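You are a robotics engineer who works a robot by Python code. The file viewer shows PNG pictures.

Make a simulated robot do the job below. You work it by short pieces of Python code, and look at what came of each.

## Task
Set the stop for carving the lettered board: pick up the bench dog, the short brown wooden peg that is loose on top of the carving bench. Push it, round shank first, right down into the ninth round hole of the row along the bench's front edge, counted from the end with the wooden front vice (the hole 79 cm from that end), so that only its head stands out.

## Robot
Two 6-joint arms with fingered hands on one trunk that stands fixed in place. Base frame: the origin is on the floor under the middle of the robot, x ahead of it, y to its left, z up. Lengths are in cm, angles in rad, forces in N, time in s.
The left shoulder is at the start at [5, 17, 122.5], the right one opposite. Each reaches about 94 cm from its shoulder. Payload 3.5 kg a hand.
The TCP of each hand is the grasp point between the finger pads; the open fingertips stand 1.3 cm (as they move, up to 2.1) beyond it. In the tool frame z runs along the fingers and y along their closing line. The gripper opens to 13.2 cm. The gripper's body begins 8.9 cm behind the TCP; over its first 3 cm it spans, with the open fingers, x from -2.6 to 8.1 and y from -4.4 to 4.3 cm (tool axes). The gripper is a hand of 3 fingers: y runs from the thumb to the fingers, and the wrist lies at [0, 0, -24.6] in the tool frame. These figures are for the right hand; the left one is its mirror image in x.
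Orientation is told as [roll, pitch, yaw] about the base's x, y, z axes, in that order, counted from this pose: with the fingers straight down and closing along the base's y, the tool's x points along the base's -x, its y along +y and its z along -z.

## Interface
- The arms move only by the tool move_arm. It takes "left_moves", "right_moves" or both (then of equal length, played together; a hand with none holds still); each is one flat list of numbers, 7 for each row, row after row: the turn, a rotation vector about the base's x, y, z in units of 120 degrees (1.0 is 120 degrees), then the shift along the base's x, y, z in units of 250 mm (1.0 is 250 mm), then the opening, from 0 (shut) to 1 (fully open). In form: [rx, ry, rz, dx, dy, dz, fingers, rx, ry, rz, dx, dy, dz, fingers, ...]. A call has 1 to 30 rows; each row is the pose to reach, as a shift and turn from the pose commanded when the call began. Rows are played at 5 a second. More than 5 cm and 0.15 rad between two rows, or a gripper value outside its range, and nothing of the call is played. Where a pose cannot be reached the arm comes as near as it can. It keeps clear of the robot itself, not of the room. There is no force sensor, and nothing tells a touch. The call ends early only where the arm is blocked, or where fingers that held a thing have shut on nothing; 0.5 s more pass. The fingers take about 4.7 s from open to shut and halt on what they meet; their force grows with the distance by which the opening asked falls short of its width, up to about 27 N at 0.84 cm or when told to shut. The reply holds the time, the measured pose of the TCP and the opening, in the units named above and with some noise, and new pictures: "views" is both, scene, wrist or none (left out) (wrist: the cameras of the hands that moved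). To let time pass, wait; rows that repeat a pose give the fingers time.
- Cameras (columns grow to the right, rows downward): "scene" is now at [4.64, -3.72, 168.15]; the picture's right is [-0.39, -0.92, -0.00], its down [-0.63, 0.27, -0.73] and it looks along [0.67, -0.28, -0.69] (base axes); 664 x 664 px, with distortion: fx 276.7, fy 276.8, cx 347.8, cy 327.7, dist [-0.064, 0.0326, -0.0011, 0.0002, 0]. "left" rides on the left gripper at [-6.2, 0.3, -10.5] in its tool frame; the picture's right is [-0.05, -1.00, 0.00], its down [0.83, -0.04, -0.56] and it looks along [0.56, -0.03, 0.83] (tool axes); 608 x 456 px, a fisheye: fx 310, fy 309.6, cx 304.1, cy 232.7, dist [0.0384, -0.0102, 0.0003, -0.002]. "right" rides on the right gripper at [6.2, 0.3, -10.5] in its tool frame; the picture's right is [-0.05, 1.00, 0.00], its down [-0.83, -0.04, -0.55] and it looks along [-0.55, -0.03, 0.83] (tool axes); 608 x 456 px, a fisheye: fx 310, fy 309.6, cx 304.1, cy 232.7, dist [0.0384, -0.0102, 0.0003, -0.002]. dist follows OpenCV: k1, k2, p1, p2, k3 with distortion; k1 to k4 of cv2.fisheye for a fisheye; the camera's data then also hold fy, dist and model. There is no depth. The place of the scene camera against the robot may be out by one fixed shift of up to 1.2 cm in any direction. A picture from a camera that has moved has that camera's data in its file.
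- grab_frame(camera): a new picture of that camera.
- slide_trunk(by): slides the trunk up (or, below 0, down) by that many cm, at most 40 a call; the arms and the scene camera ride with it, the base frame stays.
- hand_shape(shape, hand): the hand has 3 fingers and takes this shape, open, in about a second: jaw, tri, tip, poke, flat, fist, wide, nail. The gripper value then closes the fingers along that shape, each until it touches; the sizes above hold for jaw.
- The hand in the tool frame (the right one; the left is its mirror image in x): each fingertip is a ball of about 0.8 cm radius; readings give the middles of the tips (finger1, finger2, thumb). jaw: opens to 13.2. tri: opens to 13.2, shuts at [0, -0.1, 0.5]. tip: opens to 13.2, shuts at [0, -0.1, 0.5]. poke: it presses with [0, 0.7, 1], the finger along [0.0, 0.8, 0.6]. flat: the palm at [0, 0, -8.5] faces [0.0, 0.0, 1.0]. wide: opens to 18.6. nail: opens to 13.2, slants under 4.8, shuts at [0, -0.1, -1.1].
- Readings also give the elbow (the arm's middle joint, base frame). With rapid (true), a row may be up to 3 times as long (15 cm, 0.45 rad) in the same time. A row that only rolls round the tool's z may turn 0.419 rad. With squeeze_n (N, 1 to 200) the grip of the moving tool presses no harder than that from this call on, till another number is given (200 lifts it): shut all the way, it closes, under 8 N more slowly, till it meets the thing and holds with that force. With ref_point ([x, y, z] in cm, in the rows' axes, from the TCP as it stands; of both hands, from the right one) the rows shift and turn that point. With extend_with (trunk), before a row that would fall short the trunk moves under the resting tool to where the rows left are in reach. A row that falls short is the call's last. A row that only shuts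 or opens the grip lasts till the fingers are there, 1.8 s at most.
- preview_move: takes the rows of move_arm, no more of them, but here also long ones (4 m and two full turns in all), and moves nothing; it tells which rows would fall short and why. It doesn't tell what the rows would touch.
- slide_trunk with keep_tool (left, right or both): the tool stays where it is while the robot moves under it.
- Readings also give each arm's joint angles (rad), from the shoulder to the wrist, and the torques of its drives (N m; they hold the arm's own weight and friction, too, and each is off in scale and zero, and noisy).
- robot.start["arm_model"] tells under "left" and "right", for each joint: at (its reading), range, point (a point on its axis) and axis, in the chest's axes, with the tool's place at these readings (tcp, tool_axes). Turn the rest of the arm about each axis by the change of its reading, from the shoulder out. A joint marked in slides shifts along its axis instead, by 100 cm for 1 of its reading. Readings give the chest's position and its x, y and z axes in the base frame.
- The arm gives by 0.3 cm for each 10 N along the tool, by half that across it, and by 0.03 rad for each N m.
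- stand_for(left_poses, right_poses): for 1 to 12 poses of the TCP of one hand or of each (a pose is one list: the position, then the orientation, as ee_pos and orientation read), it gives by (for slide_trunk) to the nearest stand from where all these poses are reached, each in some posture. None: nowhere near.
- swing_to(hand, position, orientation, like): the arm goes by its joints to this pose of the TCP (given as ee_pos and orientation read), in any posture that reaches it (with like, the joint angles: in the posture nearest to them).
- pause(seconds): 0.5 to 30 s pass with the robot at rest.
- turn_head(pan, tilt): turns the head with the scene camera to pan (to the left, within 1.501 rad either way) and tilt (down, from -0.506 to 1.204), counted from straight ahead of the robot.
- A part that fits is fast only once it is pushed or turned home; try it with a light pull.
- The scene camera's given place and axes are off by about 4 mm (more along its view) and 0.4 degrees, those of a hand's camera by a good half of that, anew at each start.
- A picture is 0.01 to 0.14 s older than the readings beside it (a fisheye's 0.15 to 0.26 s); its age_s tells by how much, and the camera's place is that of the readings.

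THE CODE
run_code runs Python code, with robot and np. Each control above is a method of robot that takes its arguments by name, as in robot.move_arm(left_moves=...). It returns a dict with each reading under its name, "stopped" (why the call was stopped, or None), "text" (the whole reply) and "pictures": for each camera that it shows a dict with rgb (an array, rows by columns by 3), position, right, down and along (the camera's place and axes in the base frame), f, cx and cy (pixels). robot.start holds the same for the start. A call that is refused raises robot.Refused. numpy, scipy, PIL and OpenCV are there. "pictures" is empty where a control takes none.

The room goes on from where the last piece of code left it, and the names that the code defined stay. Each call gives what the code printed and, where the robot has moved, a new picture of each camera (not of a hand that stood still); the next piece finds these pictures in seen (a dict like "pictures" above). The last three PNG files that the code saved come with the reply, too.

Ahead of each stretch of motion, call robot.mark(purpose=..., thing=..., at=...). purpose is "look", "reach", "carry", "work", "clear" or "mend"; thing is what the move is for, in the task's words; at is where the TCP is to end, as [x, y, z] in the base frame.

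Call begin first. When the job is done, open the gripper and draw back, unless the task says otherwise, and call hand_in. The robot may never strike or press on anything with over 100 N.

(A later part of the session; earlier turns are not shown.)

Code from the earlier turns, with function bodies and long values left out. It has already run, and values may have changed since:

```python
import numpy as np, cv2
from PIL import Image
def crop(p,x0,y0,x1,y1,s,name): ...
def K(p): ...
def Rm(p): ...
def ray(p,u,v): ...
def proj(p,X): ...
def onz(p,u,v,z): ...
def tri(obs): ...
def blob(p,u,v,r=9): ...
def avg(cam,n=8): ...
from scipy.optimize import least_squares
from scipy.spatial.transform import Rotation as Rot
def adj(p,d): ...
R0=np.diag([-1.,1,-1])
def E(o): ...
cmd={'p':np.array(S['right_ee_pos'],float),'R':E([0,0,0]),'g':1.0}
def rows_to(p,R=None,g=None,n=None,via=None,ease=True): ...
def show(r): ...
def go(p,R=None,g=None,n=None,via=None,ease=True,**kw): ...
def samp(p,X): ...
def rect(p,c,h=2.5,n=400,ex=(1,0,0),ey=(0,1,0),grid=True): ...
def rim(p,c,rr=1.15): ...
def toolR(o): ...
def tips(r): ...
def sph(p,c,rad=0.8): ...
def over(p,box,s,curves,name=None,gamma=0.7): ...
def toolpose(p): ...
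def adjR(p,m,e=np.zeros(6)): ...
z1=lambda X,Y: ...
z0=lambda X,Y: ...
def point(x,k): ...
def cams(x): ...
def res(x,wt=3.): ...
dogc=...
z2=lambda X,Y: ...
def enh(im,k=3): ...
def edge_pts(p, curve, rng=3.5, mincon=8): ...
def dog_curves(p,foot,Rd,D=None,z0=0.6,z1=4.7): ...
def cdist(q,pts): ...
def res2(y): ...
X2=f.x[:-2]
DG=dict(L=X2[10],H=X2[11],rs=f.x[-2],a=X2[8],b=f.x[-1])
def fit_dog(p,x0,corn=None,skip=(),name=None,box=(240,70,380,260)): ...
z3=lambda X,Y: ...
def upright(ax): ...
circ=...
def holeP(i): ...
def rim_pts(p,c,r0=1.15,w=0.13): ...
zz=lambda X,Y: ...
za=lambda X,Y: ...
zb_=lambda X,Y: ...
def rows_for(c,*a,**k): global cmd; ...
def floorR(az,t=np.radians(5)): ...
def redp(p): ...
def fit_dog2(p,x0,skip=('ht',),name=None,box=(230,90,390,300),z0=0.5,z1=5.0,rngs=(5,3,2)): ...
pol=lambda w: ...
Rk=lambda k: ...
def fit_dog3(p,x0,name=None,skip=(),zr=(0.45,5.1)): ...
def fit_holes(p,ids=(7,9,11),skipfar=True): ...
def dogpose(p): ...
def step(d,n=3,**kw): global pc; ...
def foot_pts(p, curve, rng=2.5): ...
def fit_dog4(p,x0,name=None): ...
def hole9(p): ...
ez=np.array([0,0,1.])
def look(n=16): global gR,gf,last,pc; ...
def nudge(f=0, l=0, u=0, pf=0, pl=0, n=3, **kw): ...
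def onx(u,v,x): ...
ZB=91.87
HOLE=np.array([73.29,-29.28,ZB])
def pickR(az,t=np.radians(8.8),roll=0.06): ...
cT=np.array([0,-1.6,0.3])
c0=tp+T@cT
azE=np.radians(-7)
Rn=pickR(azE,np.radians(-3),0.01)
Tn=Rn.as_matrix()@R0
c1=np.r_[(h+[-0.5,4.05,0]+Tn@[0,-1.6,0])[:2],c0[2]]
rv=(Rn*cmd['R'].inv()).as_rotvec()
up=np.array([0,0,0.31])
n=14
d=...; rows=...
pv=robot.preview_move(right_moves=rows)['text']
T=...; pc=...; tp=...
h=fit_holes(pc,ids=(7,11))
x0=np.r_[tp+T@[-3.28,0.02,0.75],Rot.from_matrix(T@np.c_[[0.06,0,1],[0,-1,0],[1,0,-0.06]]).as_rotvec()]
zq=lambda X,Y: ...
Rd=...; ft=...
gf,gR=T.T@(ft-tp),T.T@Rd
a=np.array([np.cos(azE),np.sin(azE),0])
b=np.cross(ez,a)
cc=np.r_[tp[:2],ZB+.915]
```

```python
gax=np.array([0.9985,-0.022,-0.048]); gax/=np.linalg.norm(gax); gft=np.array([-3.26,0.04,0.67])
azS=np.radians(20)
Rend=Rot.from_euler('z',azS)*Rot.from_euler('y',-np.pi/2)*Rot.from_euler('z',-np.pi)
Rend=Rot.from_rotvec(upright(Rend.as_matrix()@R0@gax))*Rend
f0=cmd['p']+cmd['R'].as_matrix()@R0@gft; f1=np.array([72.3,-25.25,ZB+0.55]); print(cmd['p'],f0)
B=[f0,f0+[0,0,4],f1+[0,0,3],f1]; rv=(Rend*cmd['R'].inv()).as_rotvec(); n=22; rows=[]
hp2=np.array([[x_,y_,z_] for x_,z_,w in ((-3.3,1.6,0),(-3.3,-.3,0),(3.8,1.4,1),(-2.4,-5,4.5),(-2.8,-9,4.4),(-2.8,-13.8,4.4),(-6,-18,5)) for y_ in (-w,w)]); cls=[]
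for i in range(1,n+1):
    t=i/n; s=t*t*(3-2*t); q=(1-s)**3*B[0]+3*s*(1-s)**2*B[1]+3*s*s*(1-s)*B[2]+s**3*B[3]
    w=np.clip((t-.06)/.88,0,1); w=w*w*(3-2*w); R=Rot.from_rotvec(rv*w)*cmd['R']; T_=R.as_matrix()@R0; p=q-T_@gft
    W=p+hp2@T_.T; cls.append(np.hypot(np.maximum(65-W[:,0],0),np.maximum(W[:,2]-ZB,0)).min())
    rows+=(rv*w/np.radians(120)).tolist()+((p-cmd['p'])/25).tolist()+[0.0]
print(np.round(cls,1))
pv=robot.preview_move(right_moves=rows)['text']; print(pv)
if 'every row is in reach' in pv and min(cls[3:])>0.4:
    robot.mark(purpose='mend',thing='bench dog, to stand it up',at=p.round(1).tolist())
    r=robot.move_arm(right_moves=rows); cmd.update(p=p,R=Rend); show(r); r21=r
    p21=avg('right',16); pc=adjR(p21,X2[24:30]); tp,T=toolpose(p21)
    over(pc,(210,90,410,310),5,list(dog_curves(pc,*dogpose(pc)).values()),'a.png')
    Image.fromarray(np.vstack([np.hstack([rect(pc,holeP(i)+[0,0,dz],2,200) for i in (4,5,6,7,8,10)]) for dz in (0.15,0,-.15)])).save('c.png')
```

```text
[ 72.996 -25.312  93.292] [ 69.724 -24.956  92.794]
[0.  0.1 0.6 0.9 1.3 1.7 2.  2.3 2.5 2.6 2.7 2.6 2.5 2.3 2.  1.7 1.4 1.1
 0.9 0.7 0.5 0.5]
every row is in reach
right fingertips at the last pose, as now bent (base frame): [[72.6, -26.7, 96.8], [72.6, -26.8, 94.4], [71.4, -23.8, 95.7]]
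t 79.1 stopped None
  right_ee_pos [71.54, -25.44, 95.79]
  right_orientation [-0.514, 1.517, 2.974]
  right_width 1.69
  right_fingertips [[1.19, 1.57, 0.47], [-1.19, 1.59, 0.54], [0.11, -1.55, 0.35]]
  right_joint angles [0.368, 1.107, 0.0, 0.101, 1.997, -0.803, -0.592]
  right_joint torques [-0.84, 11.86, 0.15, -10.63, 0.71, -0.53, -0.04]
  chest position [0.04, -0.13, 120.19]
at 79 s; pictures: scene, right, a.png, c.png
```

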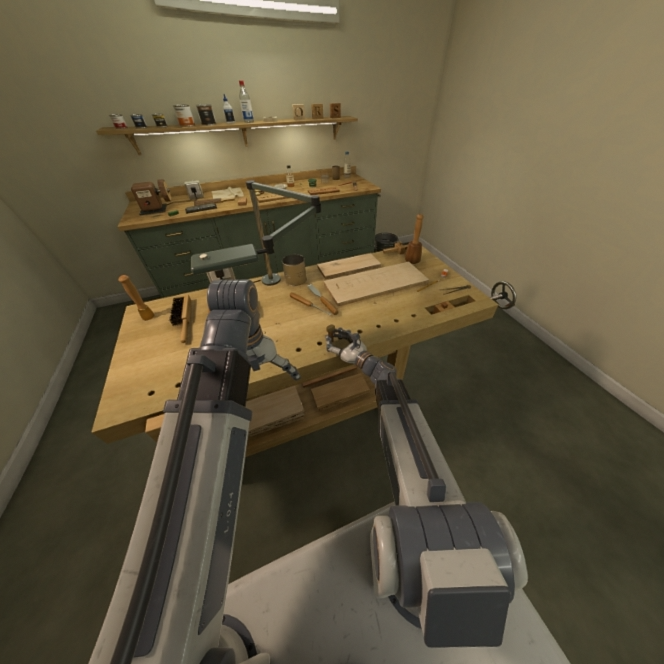

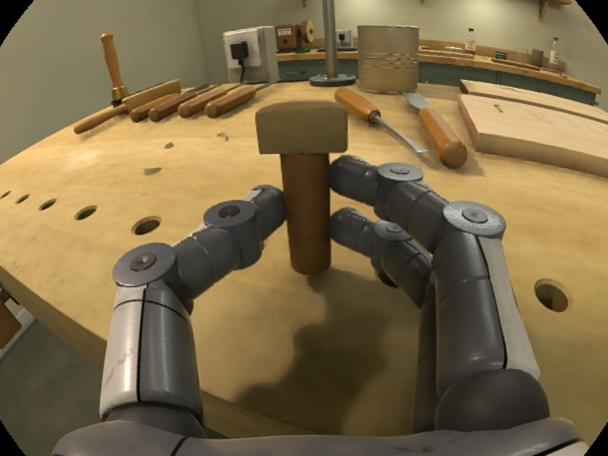

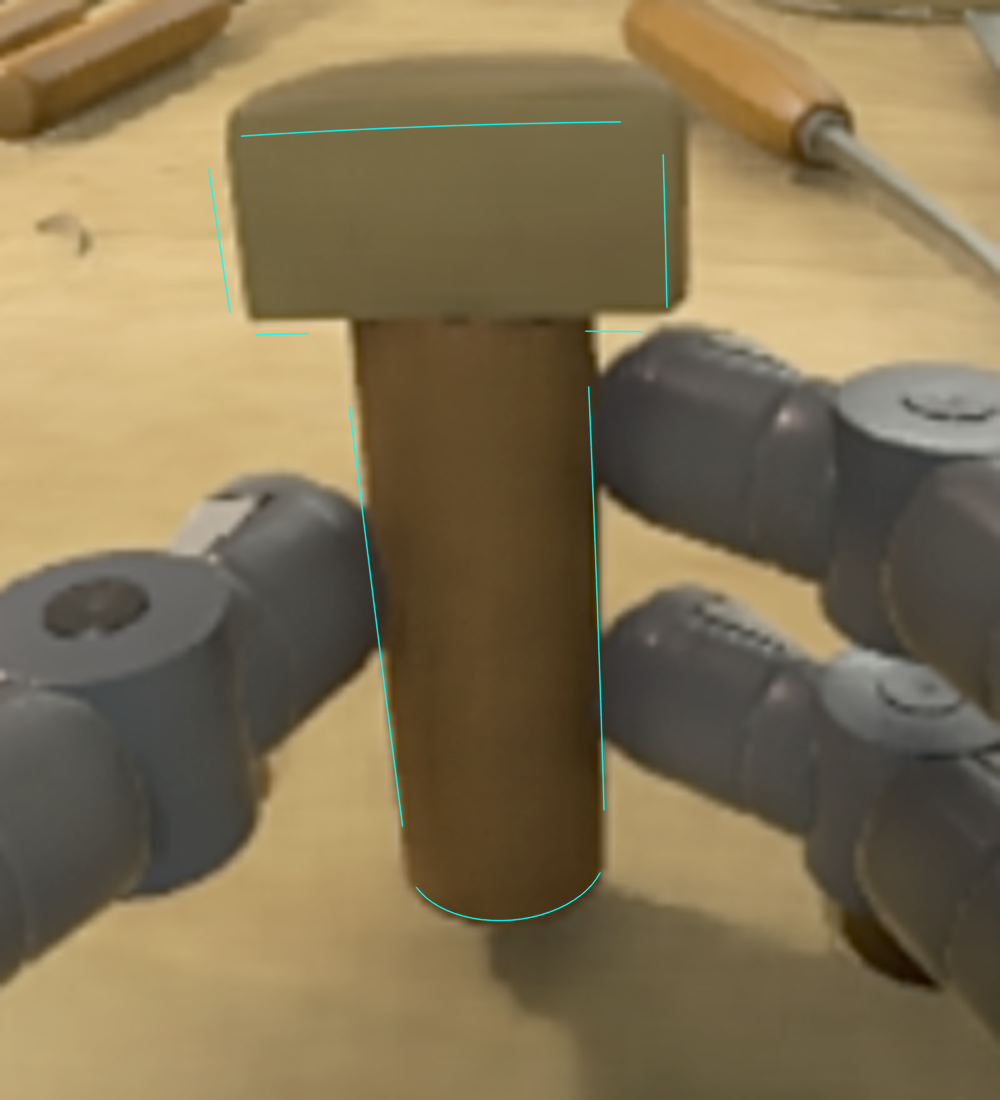

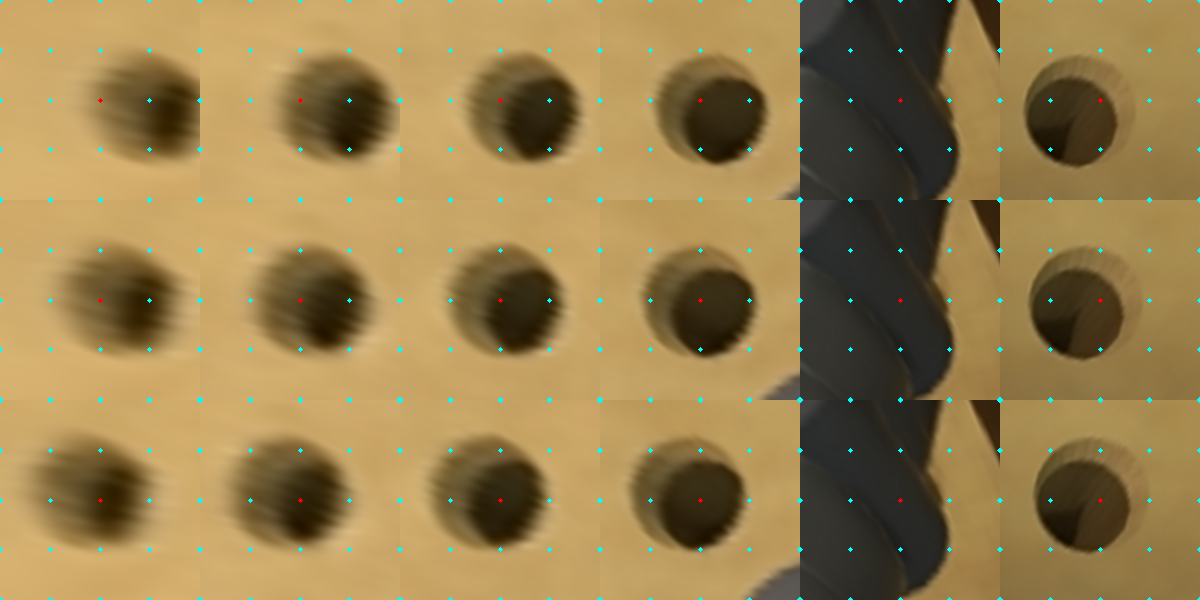

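```python
x0=np.r_[tp+T@[-3.24,0.03,0.66],Rot.from_matrix(T@Rot.from_rotvec([-.1,0,0]).as_matrix()@np.c_[[0.0,0,1],[0,-1,0],[1,0,0]]).as_rotvec()]
x_,ft,Rd=fit_dog3(pc,x0,'a.png',skip=('ht',)); gf,gR=T.T@(ft-tp),T.T@Rd
print('tool',gf,gR[:,2],gR[:,0]); h=fit_holes(pc,ids=(6,7,10)); print(tp,h,'foot-hole',ft-h,'ex az',np.degrees(np.arctan2(Rd[1,0],Rd[0,0])))
```

```text
{'s1': 0.15, 's2': 0.1, 'foot': -0.03, 'hb1': -0.06, 'hb2': 0.05, 'h1': -0.07, 'h2': -0.04}
cost 10.2 foot [ 72.004 -25.183  92.498] axis [0.076 0.004 0.997]
tool [-3.131  0.02   0.395] [ 1.    -0.004  0.025] [-0.025  0.104  0.994]
[ 71.794 -25.324  95.644] [ 73.366 -29.087  91.752] foot-hole [-1.362  3.904  0.746] ex az 13.966615099291452
at 79 s; pictures: a.png
```

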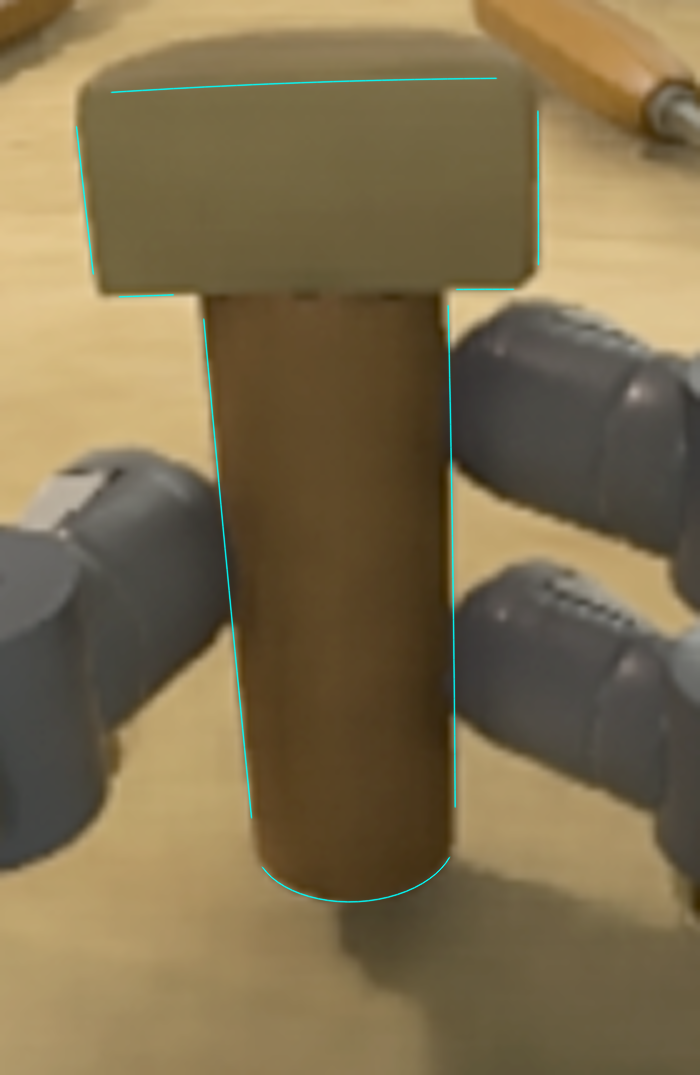

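```python
er=np.array([np.cos(azS),np.sin(azS),0]); el=np.cross(ez,er)
robot.mark(purpose='mend',thing='bench dog, to stand it up',at=(cmd['p']+[0,0,-.7]).round(1).tolist())
r22=nudge(u=-0.6,pf=-0.04,pl=0.02,n=5)
p22=avg('right',12); pc=adjR(p22,X2[24:30]); tp,T=toolpose(p22); ft,Rd=dogpose(pc); h=fit_holes(pc,ids=(6,7,10)); print('foot-hole',ft-h,Rd[:,2])
over(pc,(210,90,410,310),5,list(dog_curves(pc,ft,Rd).values()),'a.png');
```

```text
t 80.5 stopped None
  right_ee_pos [71.56, -25.5, 95.25]
  right_orientation [-0.247, 1.56, -3.039]
  right_width 1.65
  right_fingertips [[1.19, 1.57, 0.47], [-1.22, 1.67, 0.47], [-0.01, -1.53, 0.33]]
  right_joint angles [0.37, 1.08, 0.0, 0.106, 2.058, -0.838, -0.675]
  right_joint torques [-0.12, 11.76, 0.05, -11.25, 0.63, -0.72, -0.05]
  chest position [0.04, -0.13, 120.19]
foot-hole [-1.281  3.958  0.093] [0.033 0.013 0.999]
at 81 s; pictures: scene, right, a.png
```

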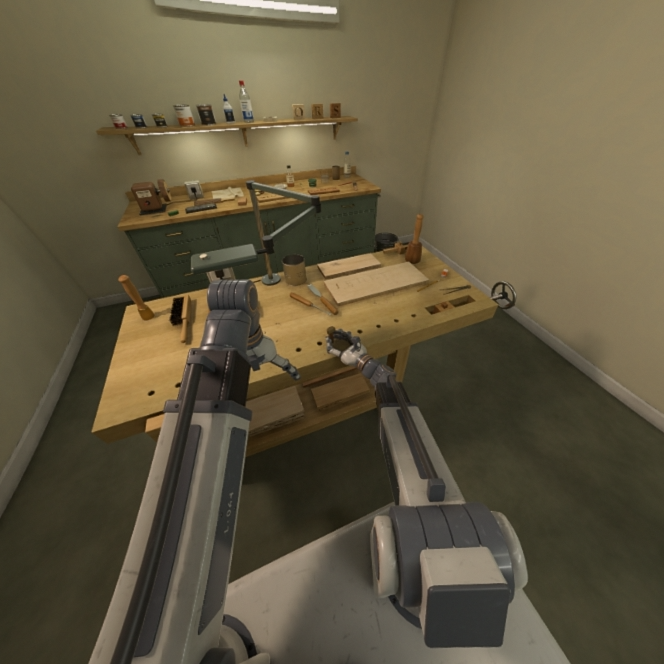

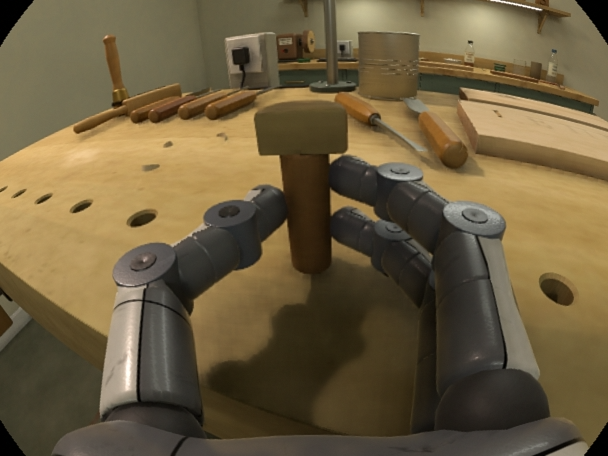

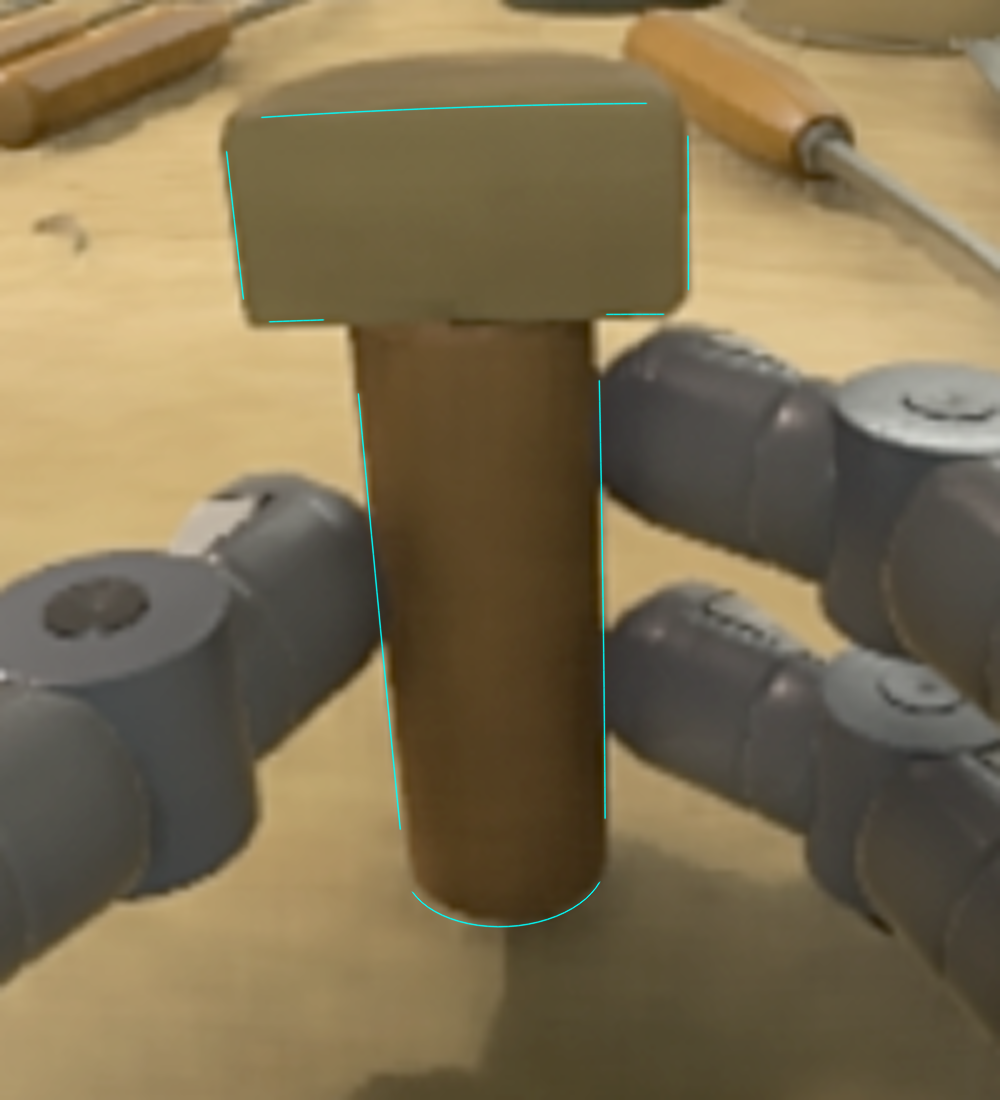

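```python
robot.mark(purpose='mend',thing='bench dog, to stand it up',at=(cmd['p']+[0,0,-.08]).round(1).tolist())
r=robot.move_arm(right_moves=[0,0,0,0,0,-.08/25,0.0, 0,0,0,0,0,-.08/25,5.2/13.2]); cmd['p']=cmd['p']+[0,0,-.08]; cmd['g']=5.2/13.2; show(r); r23=r
p23=avg('right',16); pc=adjR(p23,X2[24:30]); tp,T=toolpose(p23); a_,b_=dogpose(pc)
x23,ft,Rd=fit_dog(pc,np.r_[a_,Rot.from_matrix(b_).as_rotvec()],skip=('ht',),name='a.png',box=(230,90,390,290)); h=fit_holes(pc,ids=(6,7,10)); print('foot-hole',ft-h)
```

```text
t 82.0 stopped None
  right_ee_pos [71.52, -25.55, 95.09]
  right_orientation [-0.236, 1.561, -3.032]
  right_width 5.12
  right_fingertips [[1.27, 3.38, 0.53], [-1.17, 3.36, 0.63], [0.03, -3.43, 0.45]]
  right_joint angles [0.37, 1.079, 0.0, 0.106, 2.059, -0.84, -0.677]
  right_joint torques [-0.44, 12.15, 0.03, -11.25, 0.58, -0.63, -0.01]
  chest position [0.03, -0.13, 120.19]
cost 7.3 foot [ 72.079 -25.403  91.808] axis [0.02  0.005 1.   ] ex [ 0.969  0.247 -0.02 ] sd [0.013 0.007 0.009 0.001 0.003 0.006]
foot-hole [-1.195  3.97   0.027]
at 82 s; pictures: scene, right, a.png
```

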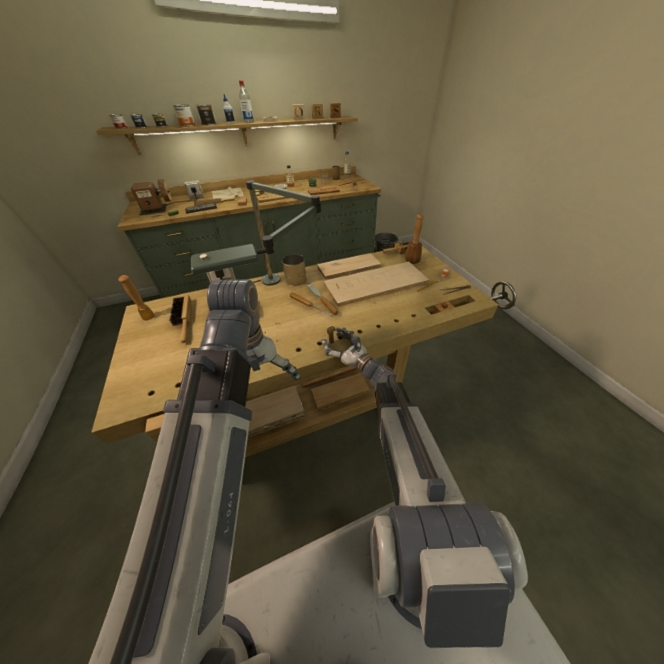

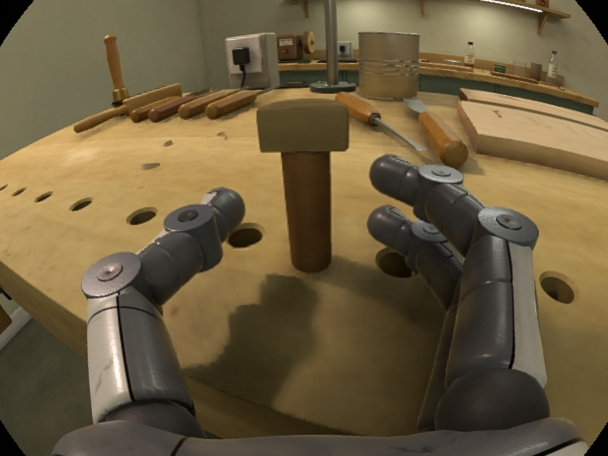

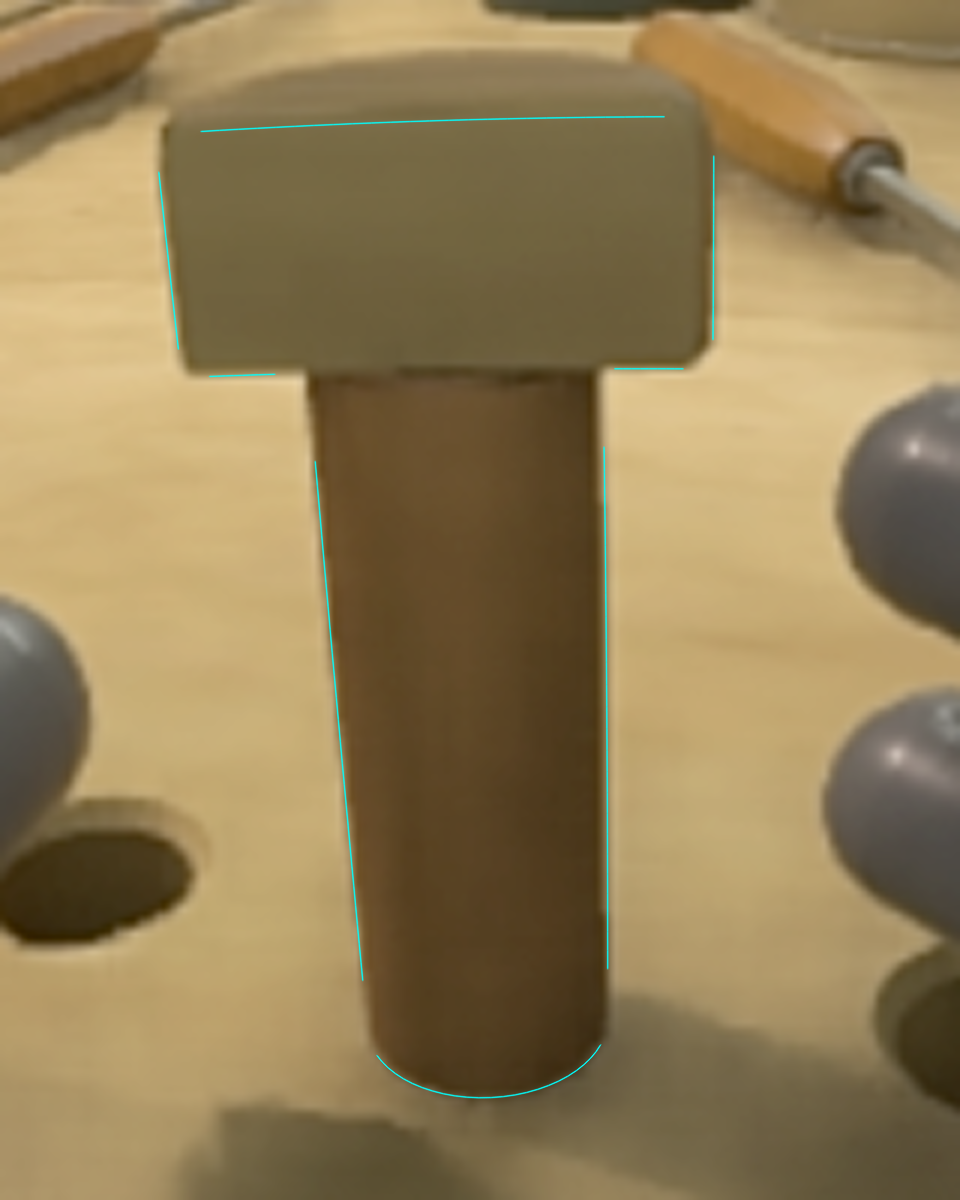

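```python
DOFF=(ft-h)*[1,1,0]+[0.025,0.01,0]; DOG=HOLE+DOFF; azX=np.arctan2(Rd[1,0],Rd[0,0]); dx=np.array([np.cos(azX),np.sin(azX),0]); dy=np.cross(ez,dx)
Rtop=E([0,0,azX+np.pi/2]); p1=DOG+0.1*dx+[0,0,9.2]
fp=[]
for x_,ch in ((1.2,[(3.35,.55),(4.4,-1.7),(4.9,-5),(3,-9)]),(-1.2,[(3.35,.55),(4.4,-1.7),(4.9,-5),(3,-9)]),(0,[(-3.4,.6),(-3.9,-2),(-5.3,-5),(-3,-9)])):
    for (y0_,z0_),(y1_,z1_) in zip(ch,ch[1:]): fp+=[[x_,y0_+(y1_-y0_)*t,z0_+(z1_-z0_)*t] for t in np.linspace(0,1,5)]
fp=np.array(fp); dp=np.array([DOG+[0,0,z_] for z_ in np.linspace(.5,6,8)]+[DOG+[0,0,6.2]+s*dy for s in (-.9,.9)])
B=[cmd['p'],cmd['p']-5*er+[0,0,6],p1-2*er+[0,0,3.5],p1]; rv=(Rtop*cmd['R'].inv()).as_rotvec(); n=26; rows=[]; cls=[]
for i in range(1,n+1):
    t=i/n; s=1-(1-t)**3*(1+3*t); q=(1-s)**3*B[0]+3*s*(1-s)**2*B[1]+3*s*s*(1-s)*B[2]+s**3*B[3]
    w=np.clip((t-.1)/.9,0,1); w=w*w*(3-2*w); T_=(Rot.from_rotvec(rv*w)*cmd['R']).as_matrix()@R0
    cls.append(np.linalg.norm((q+fp@T_.T)[:,None]-dp[None],axis=-1).min()-1.85)
    rows+=(rv*w/np.radians(120)).tolist()+((q-cmd['p'])/25).tolist()+[(5.2-1.4*np.clip((t-.6)/.35,0,1))/13.2]
print(np.round(cls,1),cmd['p'],tp)
pv=robot.preview_move(right_moves=rows)['text']; print(pv)
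if 'every row is in reach' in pv and min(cls)>0.7:
    robot.mark(purpose='reach',thing='bench dog',at=(p1-[0,0,2.3]).round(1).tolist())
    r=robot.move_arm(right_moves=rows); cmd.update(p=p1,R=Rtop,g=3.8/13.2); show(r); r24=r
    p24=avg('right',16); pc=adjR(p24,X2[24:30]); tp,T=toolpose(p24); print(tp)
    Rdog=np.c_[dx,dy,ez]
    over(pc,(210,40,410,260),5,dogc(DOG,Rdog,DG['L'],DG['H'],DG['rs'],DG['a'],DG['b']),'a.png');
```

```text
[1.1 0.9 0.8 0.9 1.1 1.4 1.7 2.  2.3 2.4 2.5 2.6 2.5 2.4 2.3 2.3 2.2 2.2
 2.3 2.2 2.1 2.1 2.2 2.2 2.2 2.2] [ 71.69  -25.439  95.017] [ 71.618 -25.538  94.893]
every row is in reach
right fingertips at the last pose, as now bent (base frame): [[69.2, -27.2, 100.6], [68.5, -24.9, 100.5], [75.4, -24.4, 100.7]]
t 87.7 stopped None
  right_ee_pos [72.0, -25.22, 101.07]
  right_orientation [-0.002, 0.003, 1.824]
  right_width 3.88
  right_fingertips [[1.24, 2.74, 0.5], [-1.21, 2.64, 0.46], [0.06, -2.76, 0.37]]
  right_joint angles [0.122, 1.651, 0.0, 0.257, -0.002, -1.649, 2.765]
  right_joint torques [-0.59, 16.49, 0.06, 2.07, -0.01, -0.01, -0.06]
  chest position [0.06, -0.12, 120.19]
[ 72.118 -25.324 100.891]
at 88 s; pictures: scene, right, a.png
```

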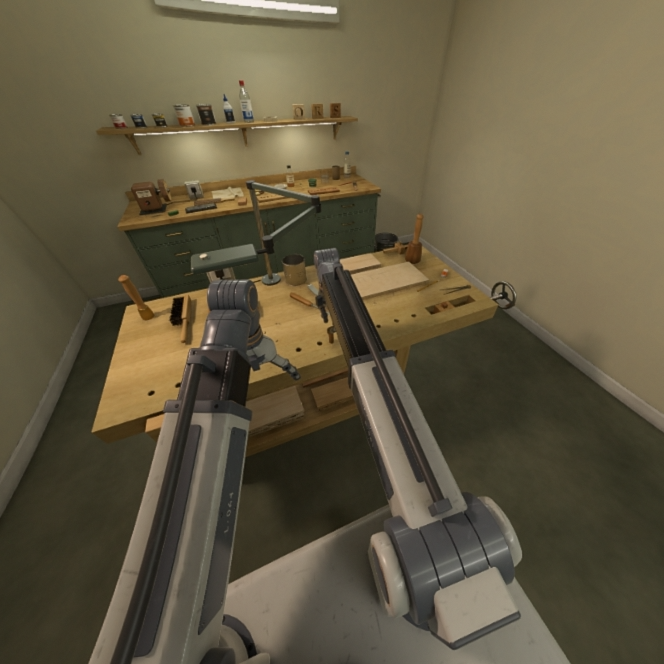

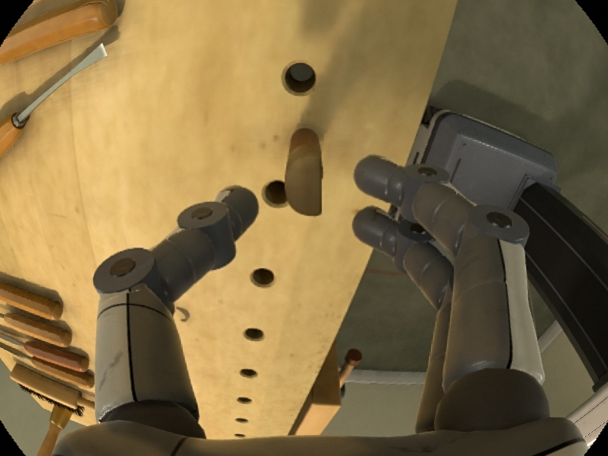

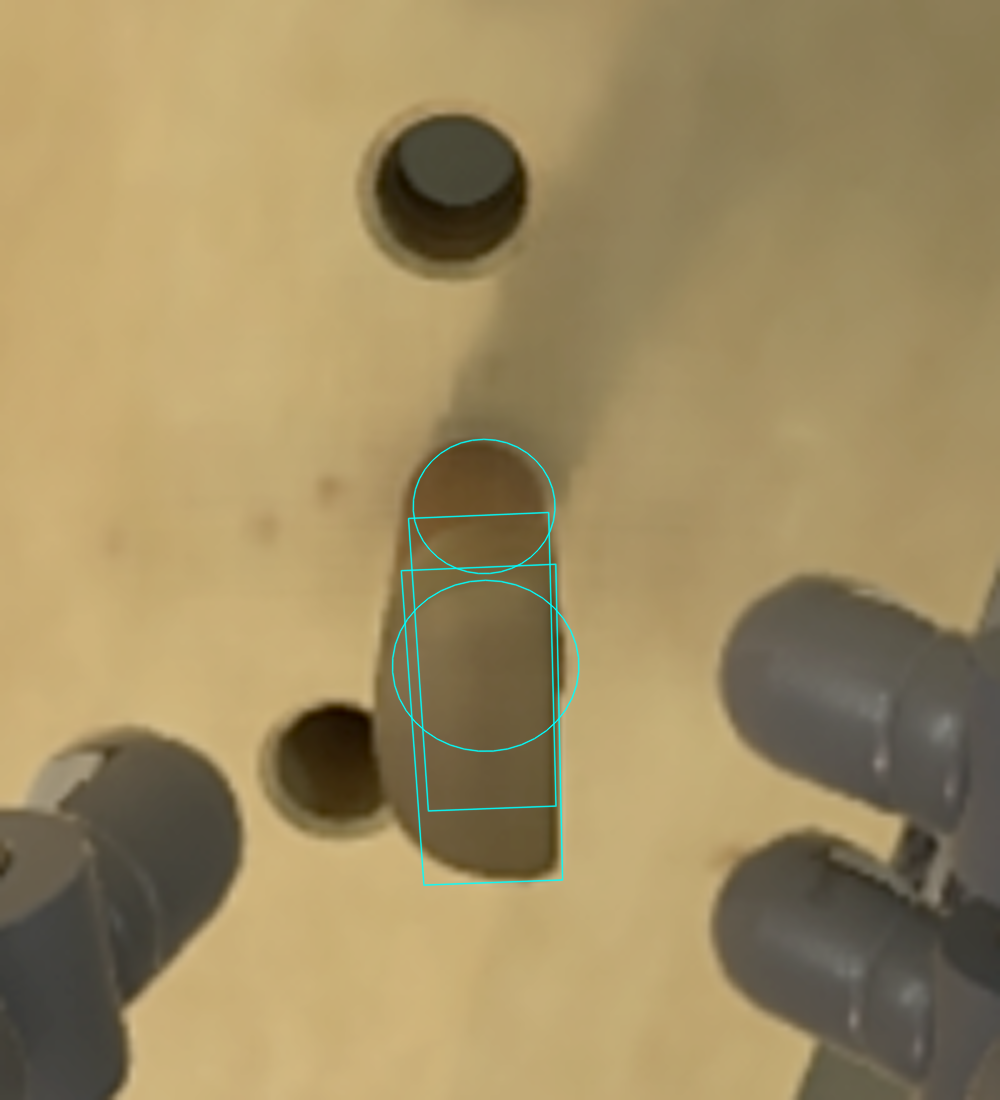

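```python
gf,gR=T.T@(DOG-tp),T.T@Rdog
def fit_holes2(p,ids,d0=np.zeros(3)):
    d=np.array(d0,float)
    for w in (0.2,0.11,0.09):
        P={}
        for i in ids:
            try: P[i]=rim_pts(p,holeP(i)+d,1.17 if w>.15 else 1.14,w)
            except Exception: pass
        f=least_squares(lambda x:np.concatenate([cdist(proj(p,circ(holeP(i)+x,1.14)),q) for i,q in P.items()]+[x/.3]),d,loss='cauchy',f_scale=.3); d=f.x
    return HOLE+d
h=fit_holes2(pc,(6,7,9)); print('hole',h,'tcp-hole',tp-h)
c=h+DOFF
Image.fromarray(np.vstack([np.hstack([rect(pc,c+[0,0,z_],2.5,400,dy,-dx) for z_ in (6.8,5.45,0.1)]),np.hstack([rect(pc,holeP(i)+h-HOLE,2,400) for i in (6,7,9)])])).save('a.png')
print('dog in tool',T.T@(c-tp))
```

```text
hole [ 73.344 -29.214  91.949] tcp-hole [-1.226  3.89   8.943]
dog in tool [-0.073 -0.047  8.943]
at 88 s; pictures: a.png
```

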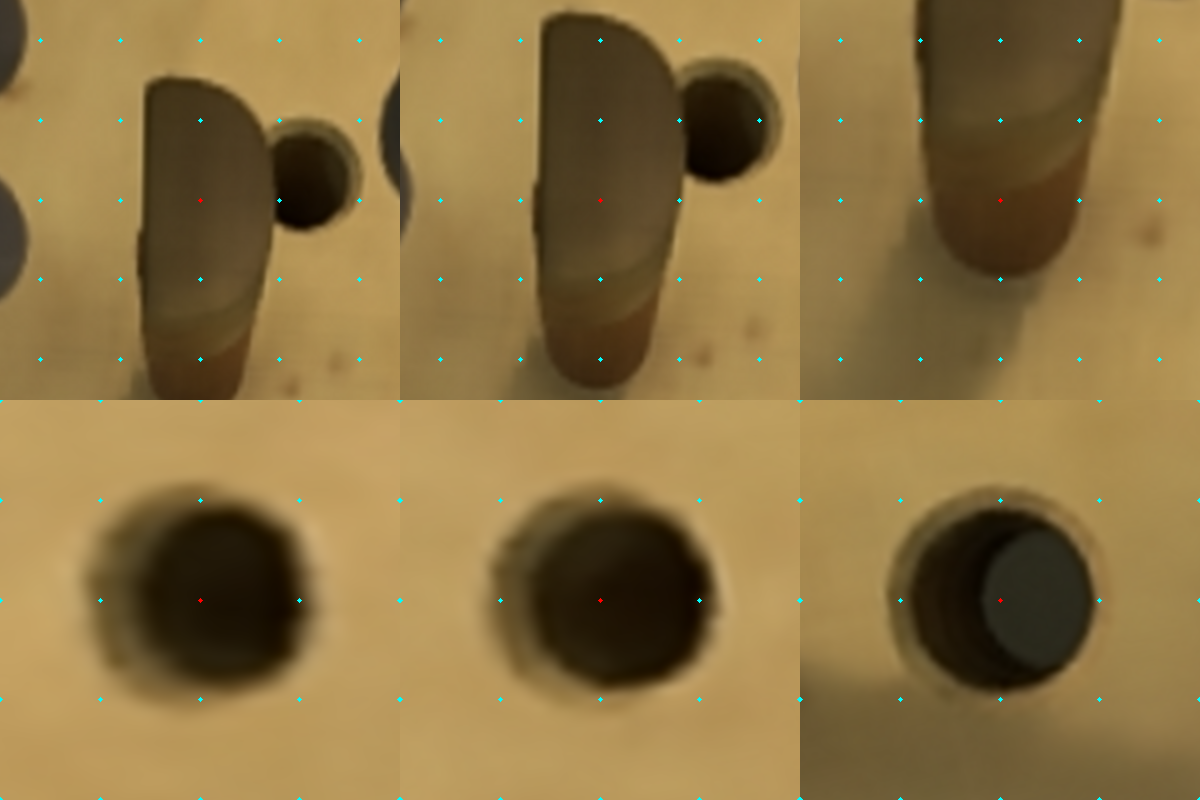

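```python
d=0.18*dx+[0,0,-2.06]
robot.mark(purpose='reach',thing='bench dog',at=(cmd['p']+d).round(1).tolist())
r25=go(cmd['p']+d,g=2.7/13.2,n=5)
p25=avg('right',20); pc=adjR(p25,X2[24:30]); tp,T=toolpose(p25); h=fit_holes2(pc,(6,7,9)); c=h+DOFF
print('tcp-hole',tp-h,'dog in tool',T.T@(c-tp))
over(pc,(210,60,410,270),5,dogc(c,Rdog,DG['L'],DG['H'],DG['rs'],DG['a'],DG['b'])[::2]+[sph(pc,tp+T@c_) for c_ in r25['right_fingertips']],'a.png')
over(pc,(240,120,400,260),7,[],'b.png');
```

```text
t 89.1 stopped None
  right_ee_pos [72.15, -25.11, 98.9]
  right_orientation [0.001, 0.002, 1.82]
  right_width 2.72
  right_fingertips [[1.26, 2.12, 0.48], [-1.23, 2.1, 0.53], [-0.06, -2.24, 0.46]]
  right_joint angles [0.12, 1.621, 0.0, 0.257, -0.002, -1.621, 2.772]
  right_joint torques [-0.53, 17.22, 0.08, 1.05, -0.02, -0.05, 0.01]
  chest position [0.06, -0.12, 120.19]
tcp-hole [-1.006  4.015  6.931] dog in tool [-0.012  0.176  6.931]
at 89 s; pictures: scene, right, a.png, b.png
```

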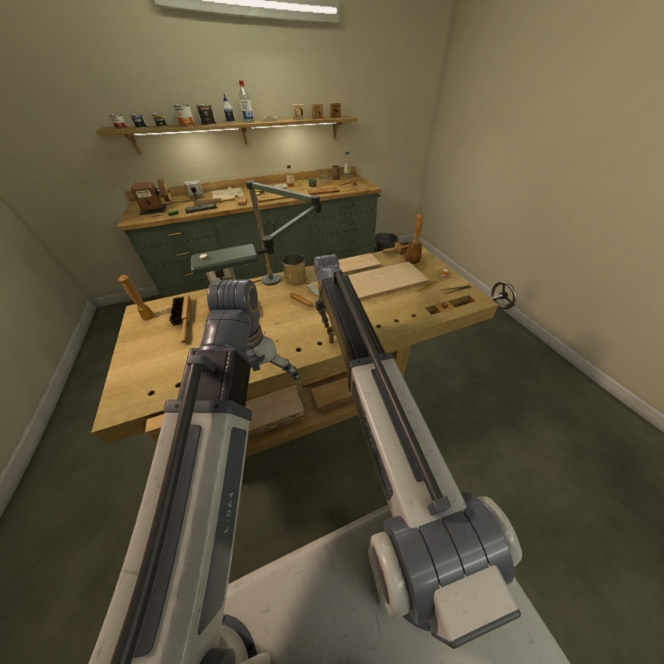

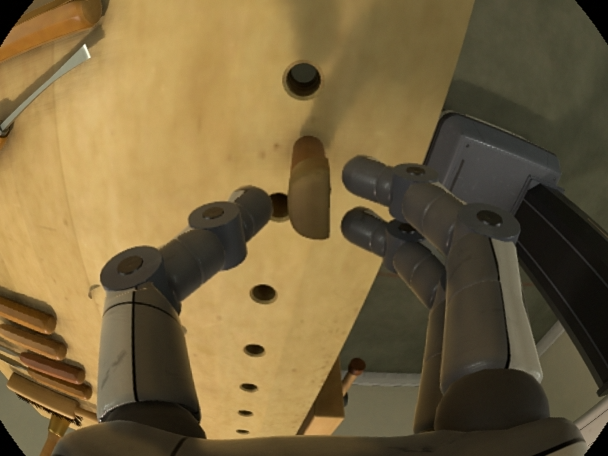

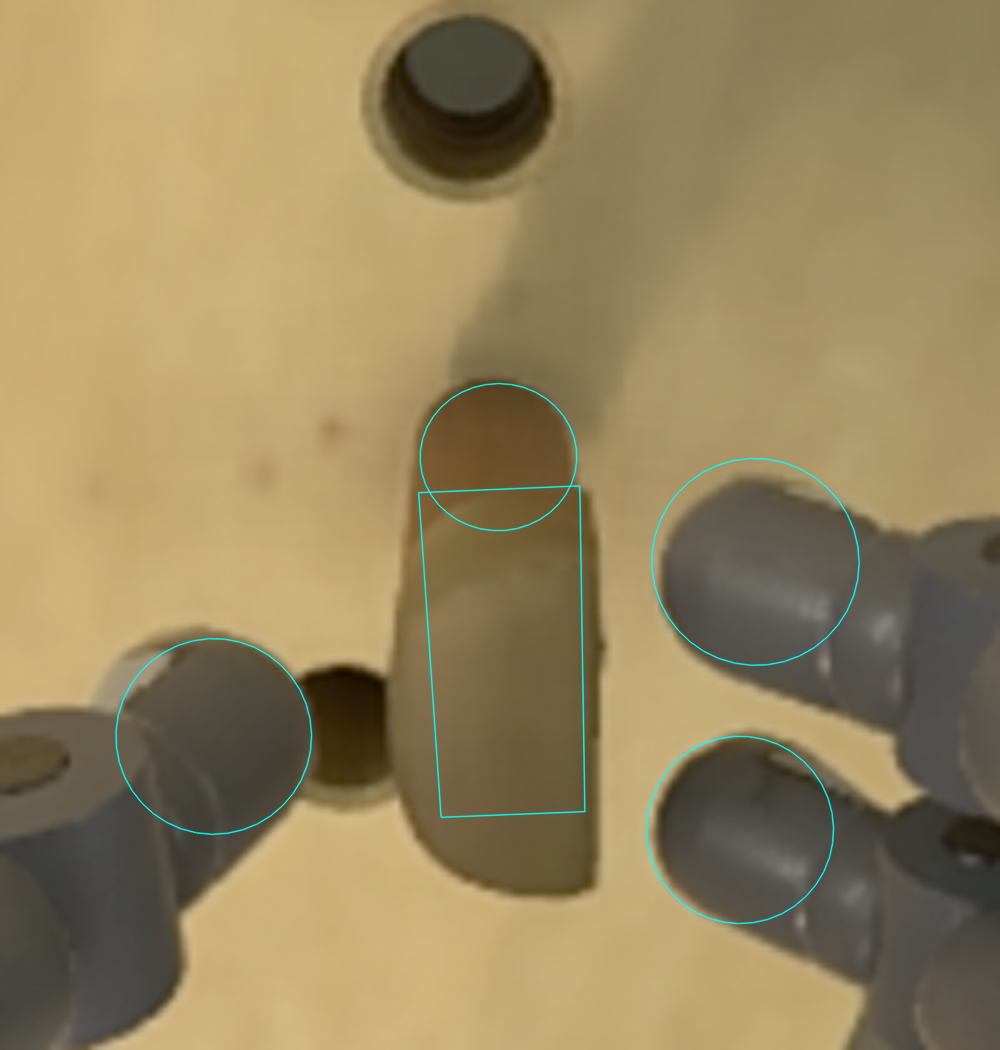

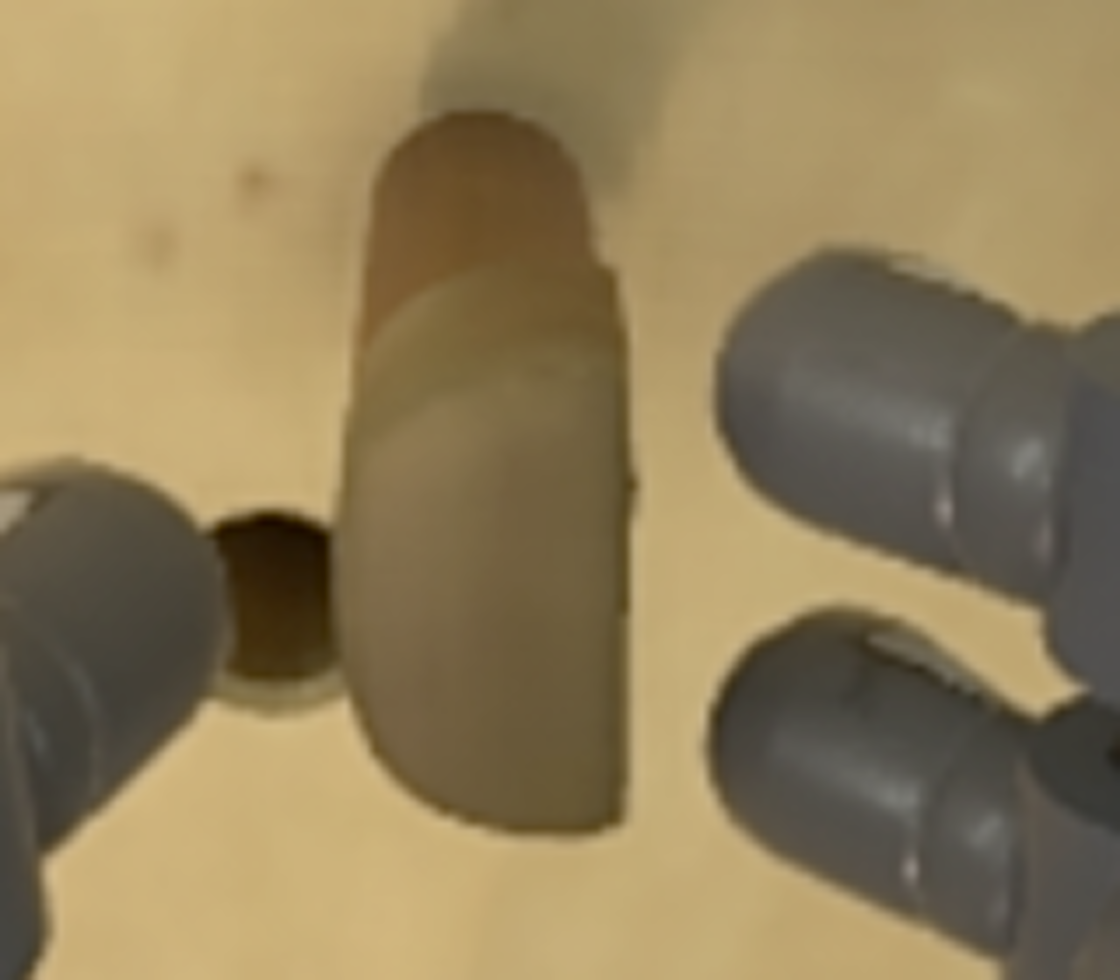

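```python
gf,gR=T.T@(c-tp),T.T@Rdog; gf25,gR25=gf.copy(),gR.copy()
r26=robot.move_arm(right_moves=[0,0,0,0,0,0,0.0],squeeze_n=12); cmd['g']=0.0; show(r26)
p26=avg('right',20); pc=adjR(p26,X2[24:30]); tp,T=toolpose(p26)
Image.fromarray(np.hstack([over(p,(250,120,360,260),6,[]) for p in (p25,p26)])).save('b.png')
```

```text
t 90.3 stopped None
  right_ee_pos [72.14, -25.11, 98.92]
  right_orientation [0.001, 0.002, 1.82]
  right_width 1.24
  right_fingertips [[1.19, 1.39, 0.52], [-1.17, 1.4, 0.45], [-0.01, -1.41, 0.43]]
  right_joint angles [0.12, 1.621, 0.0, 0.257, -0.002, -1.621, 2.772]
  right_joint torques [-0.44, 16.58, 0.06, 1.5, -0.01, -0.06, -0.01]
  chest position [0.06, -0.12, 120.19]
at 90 s; pictures: scene, right, b.png
```

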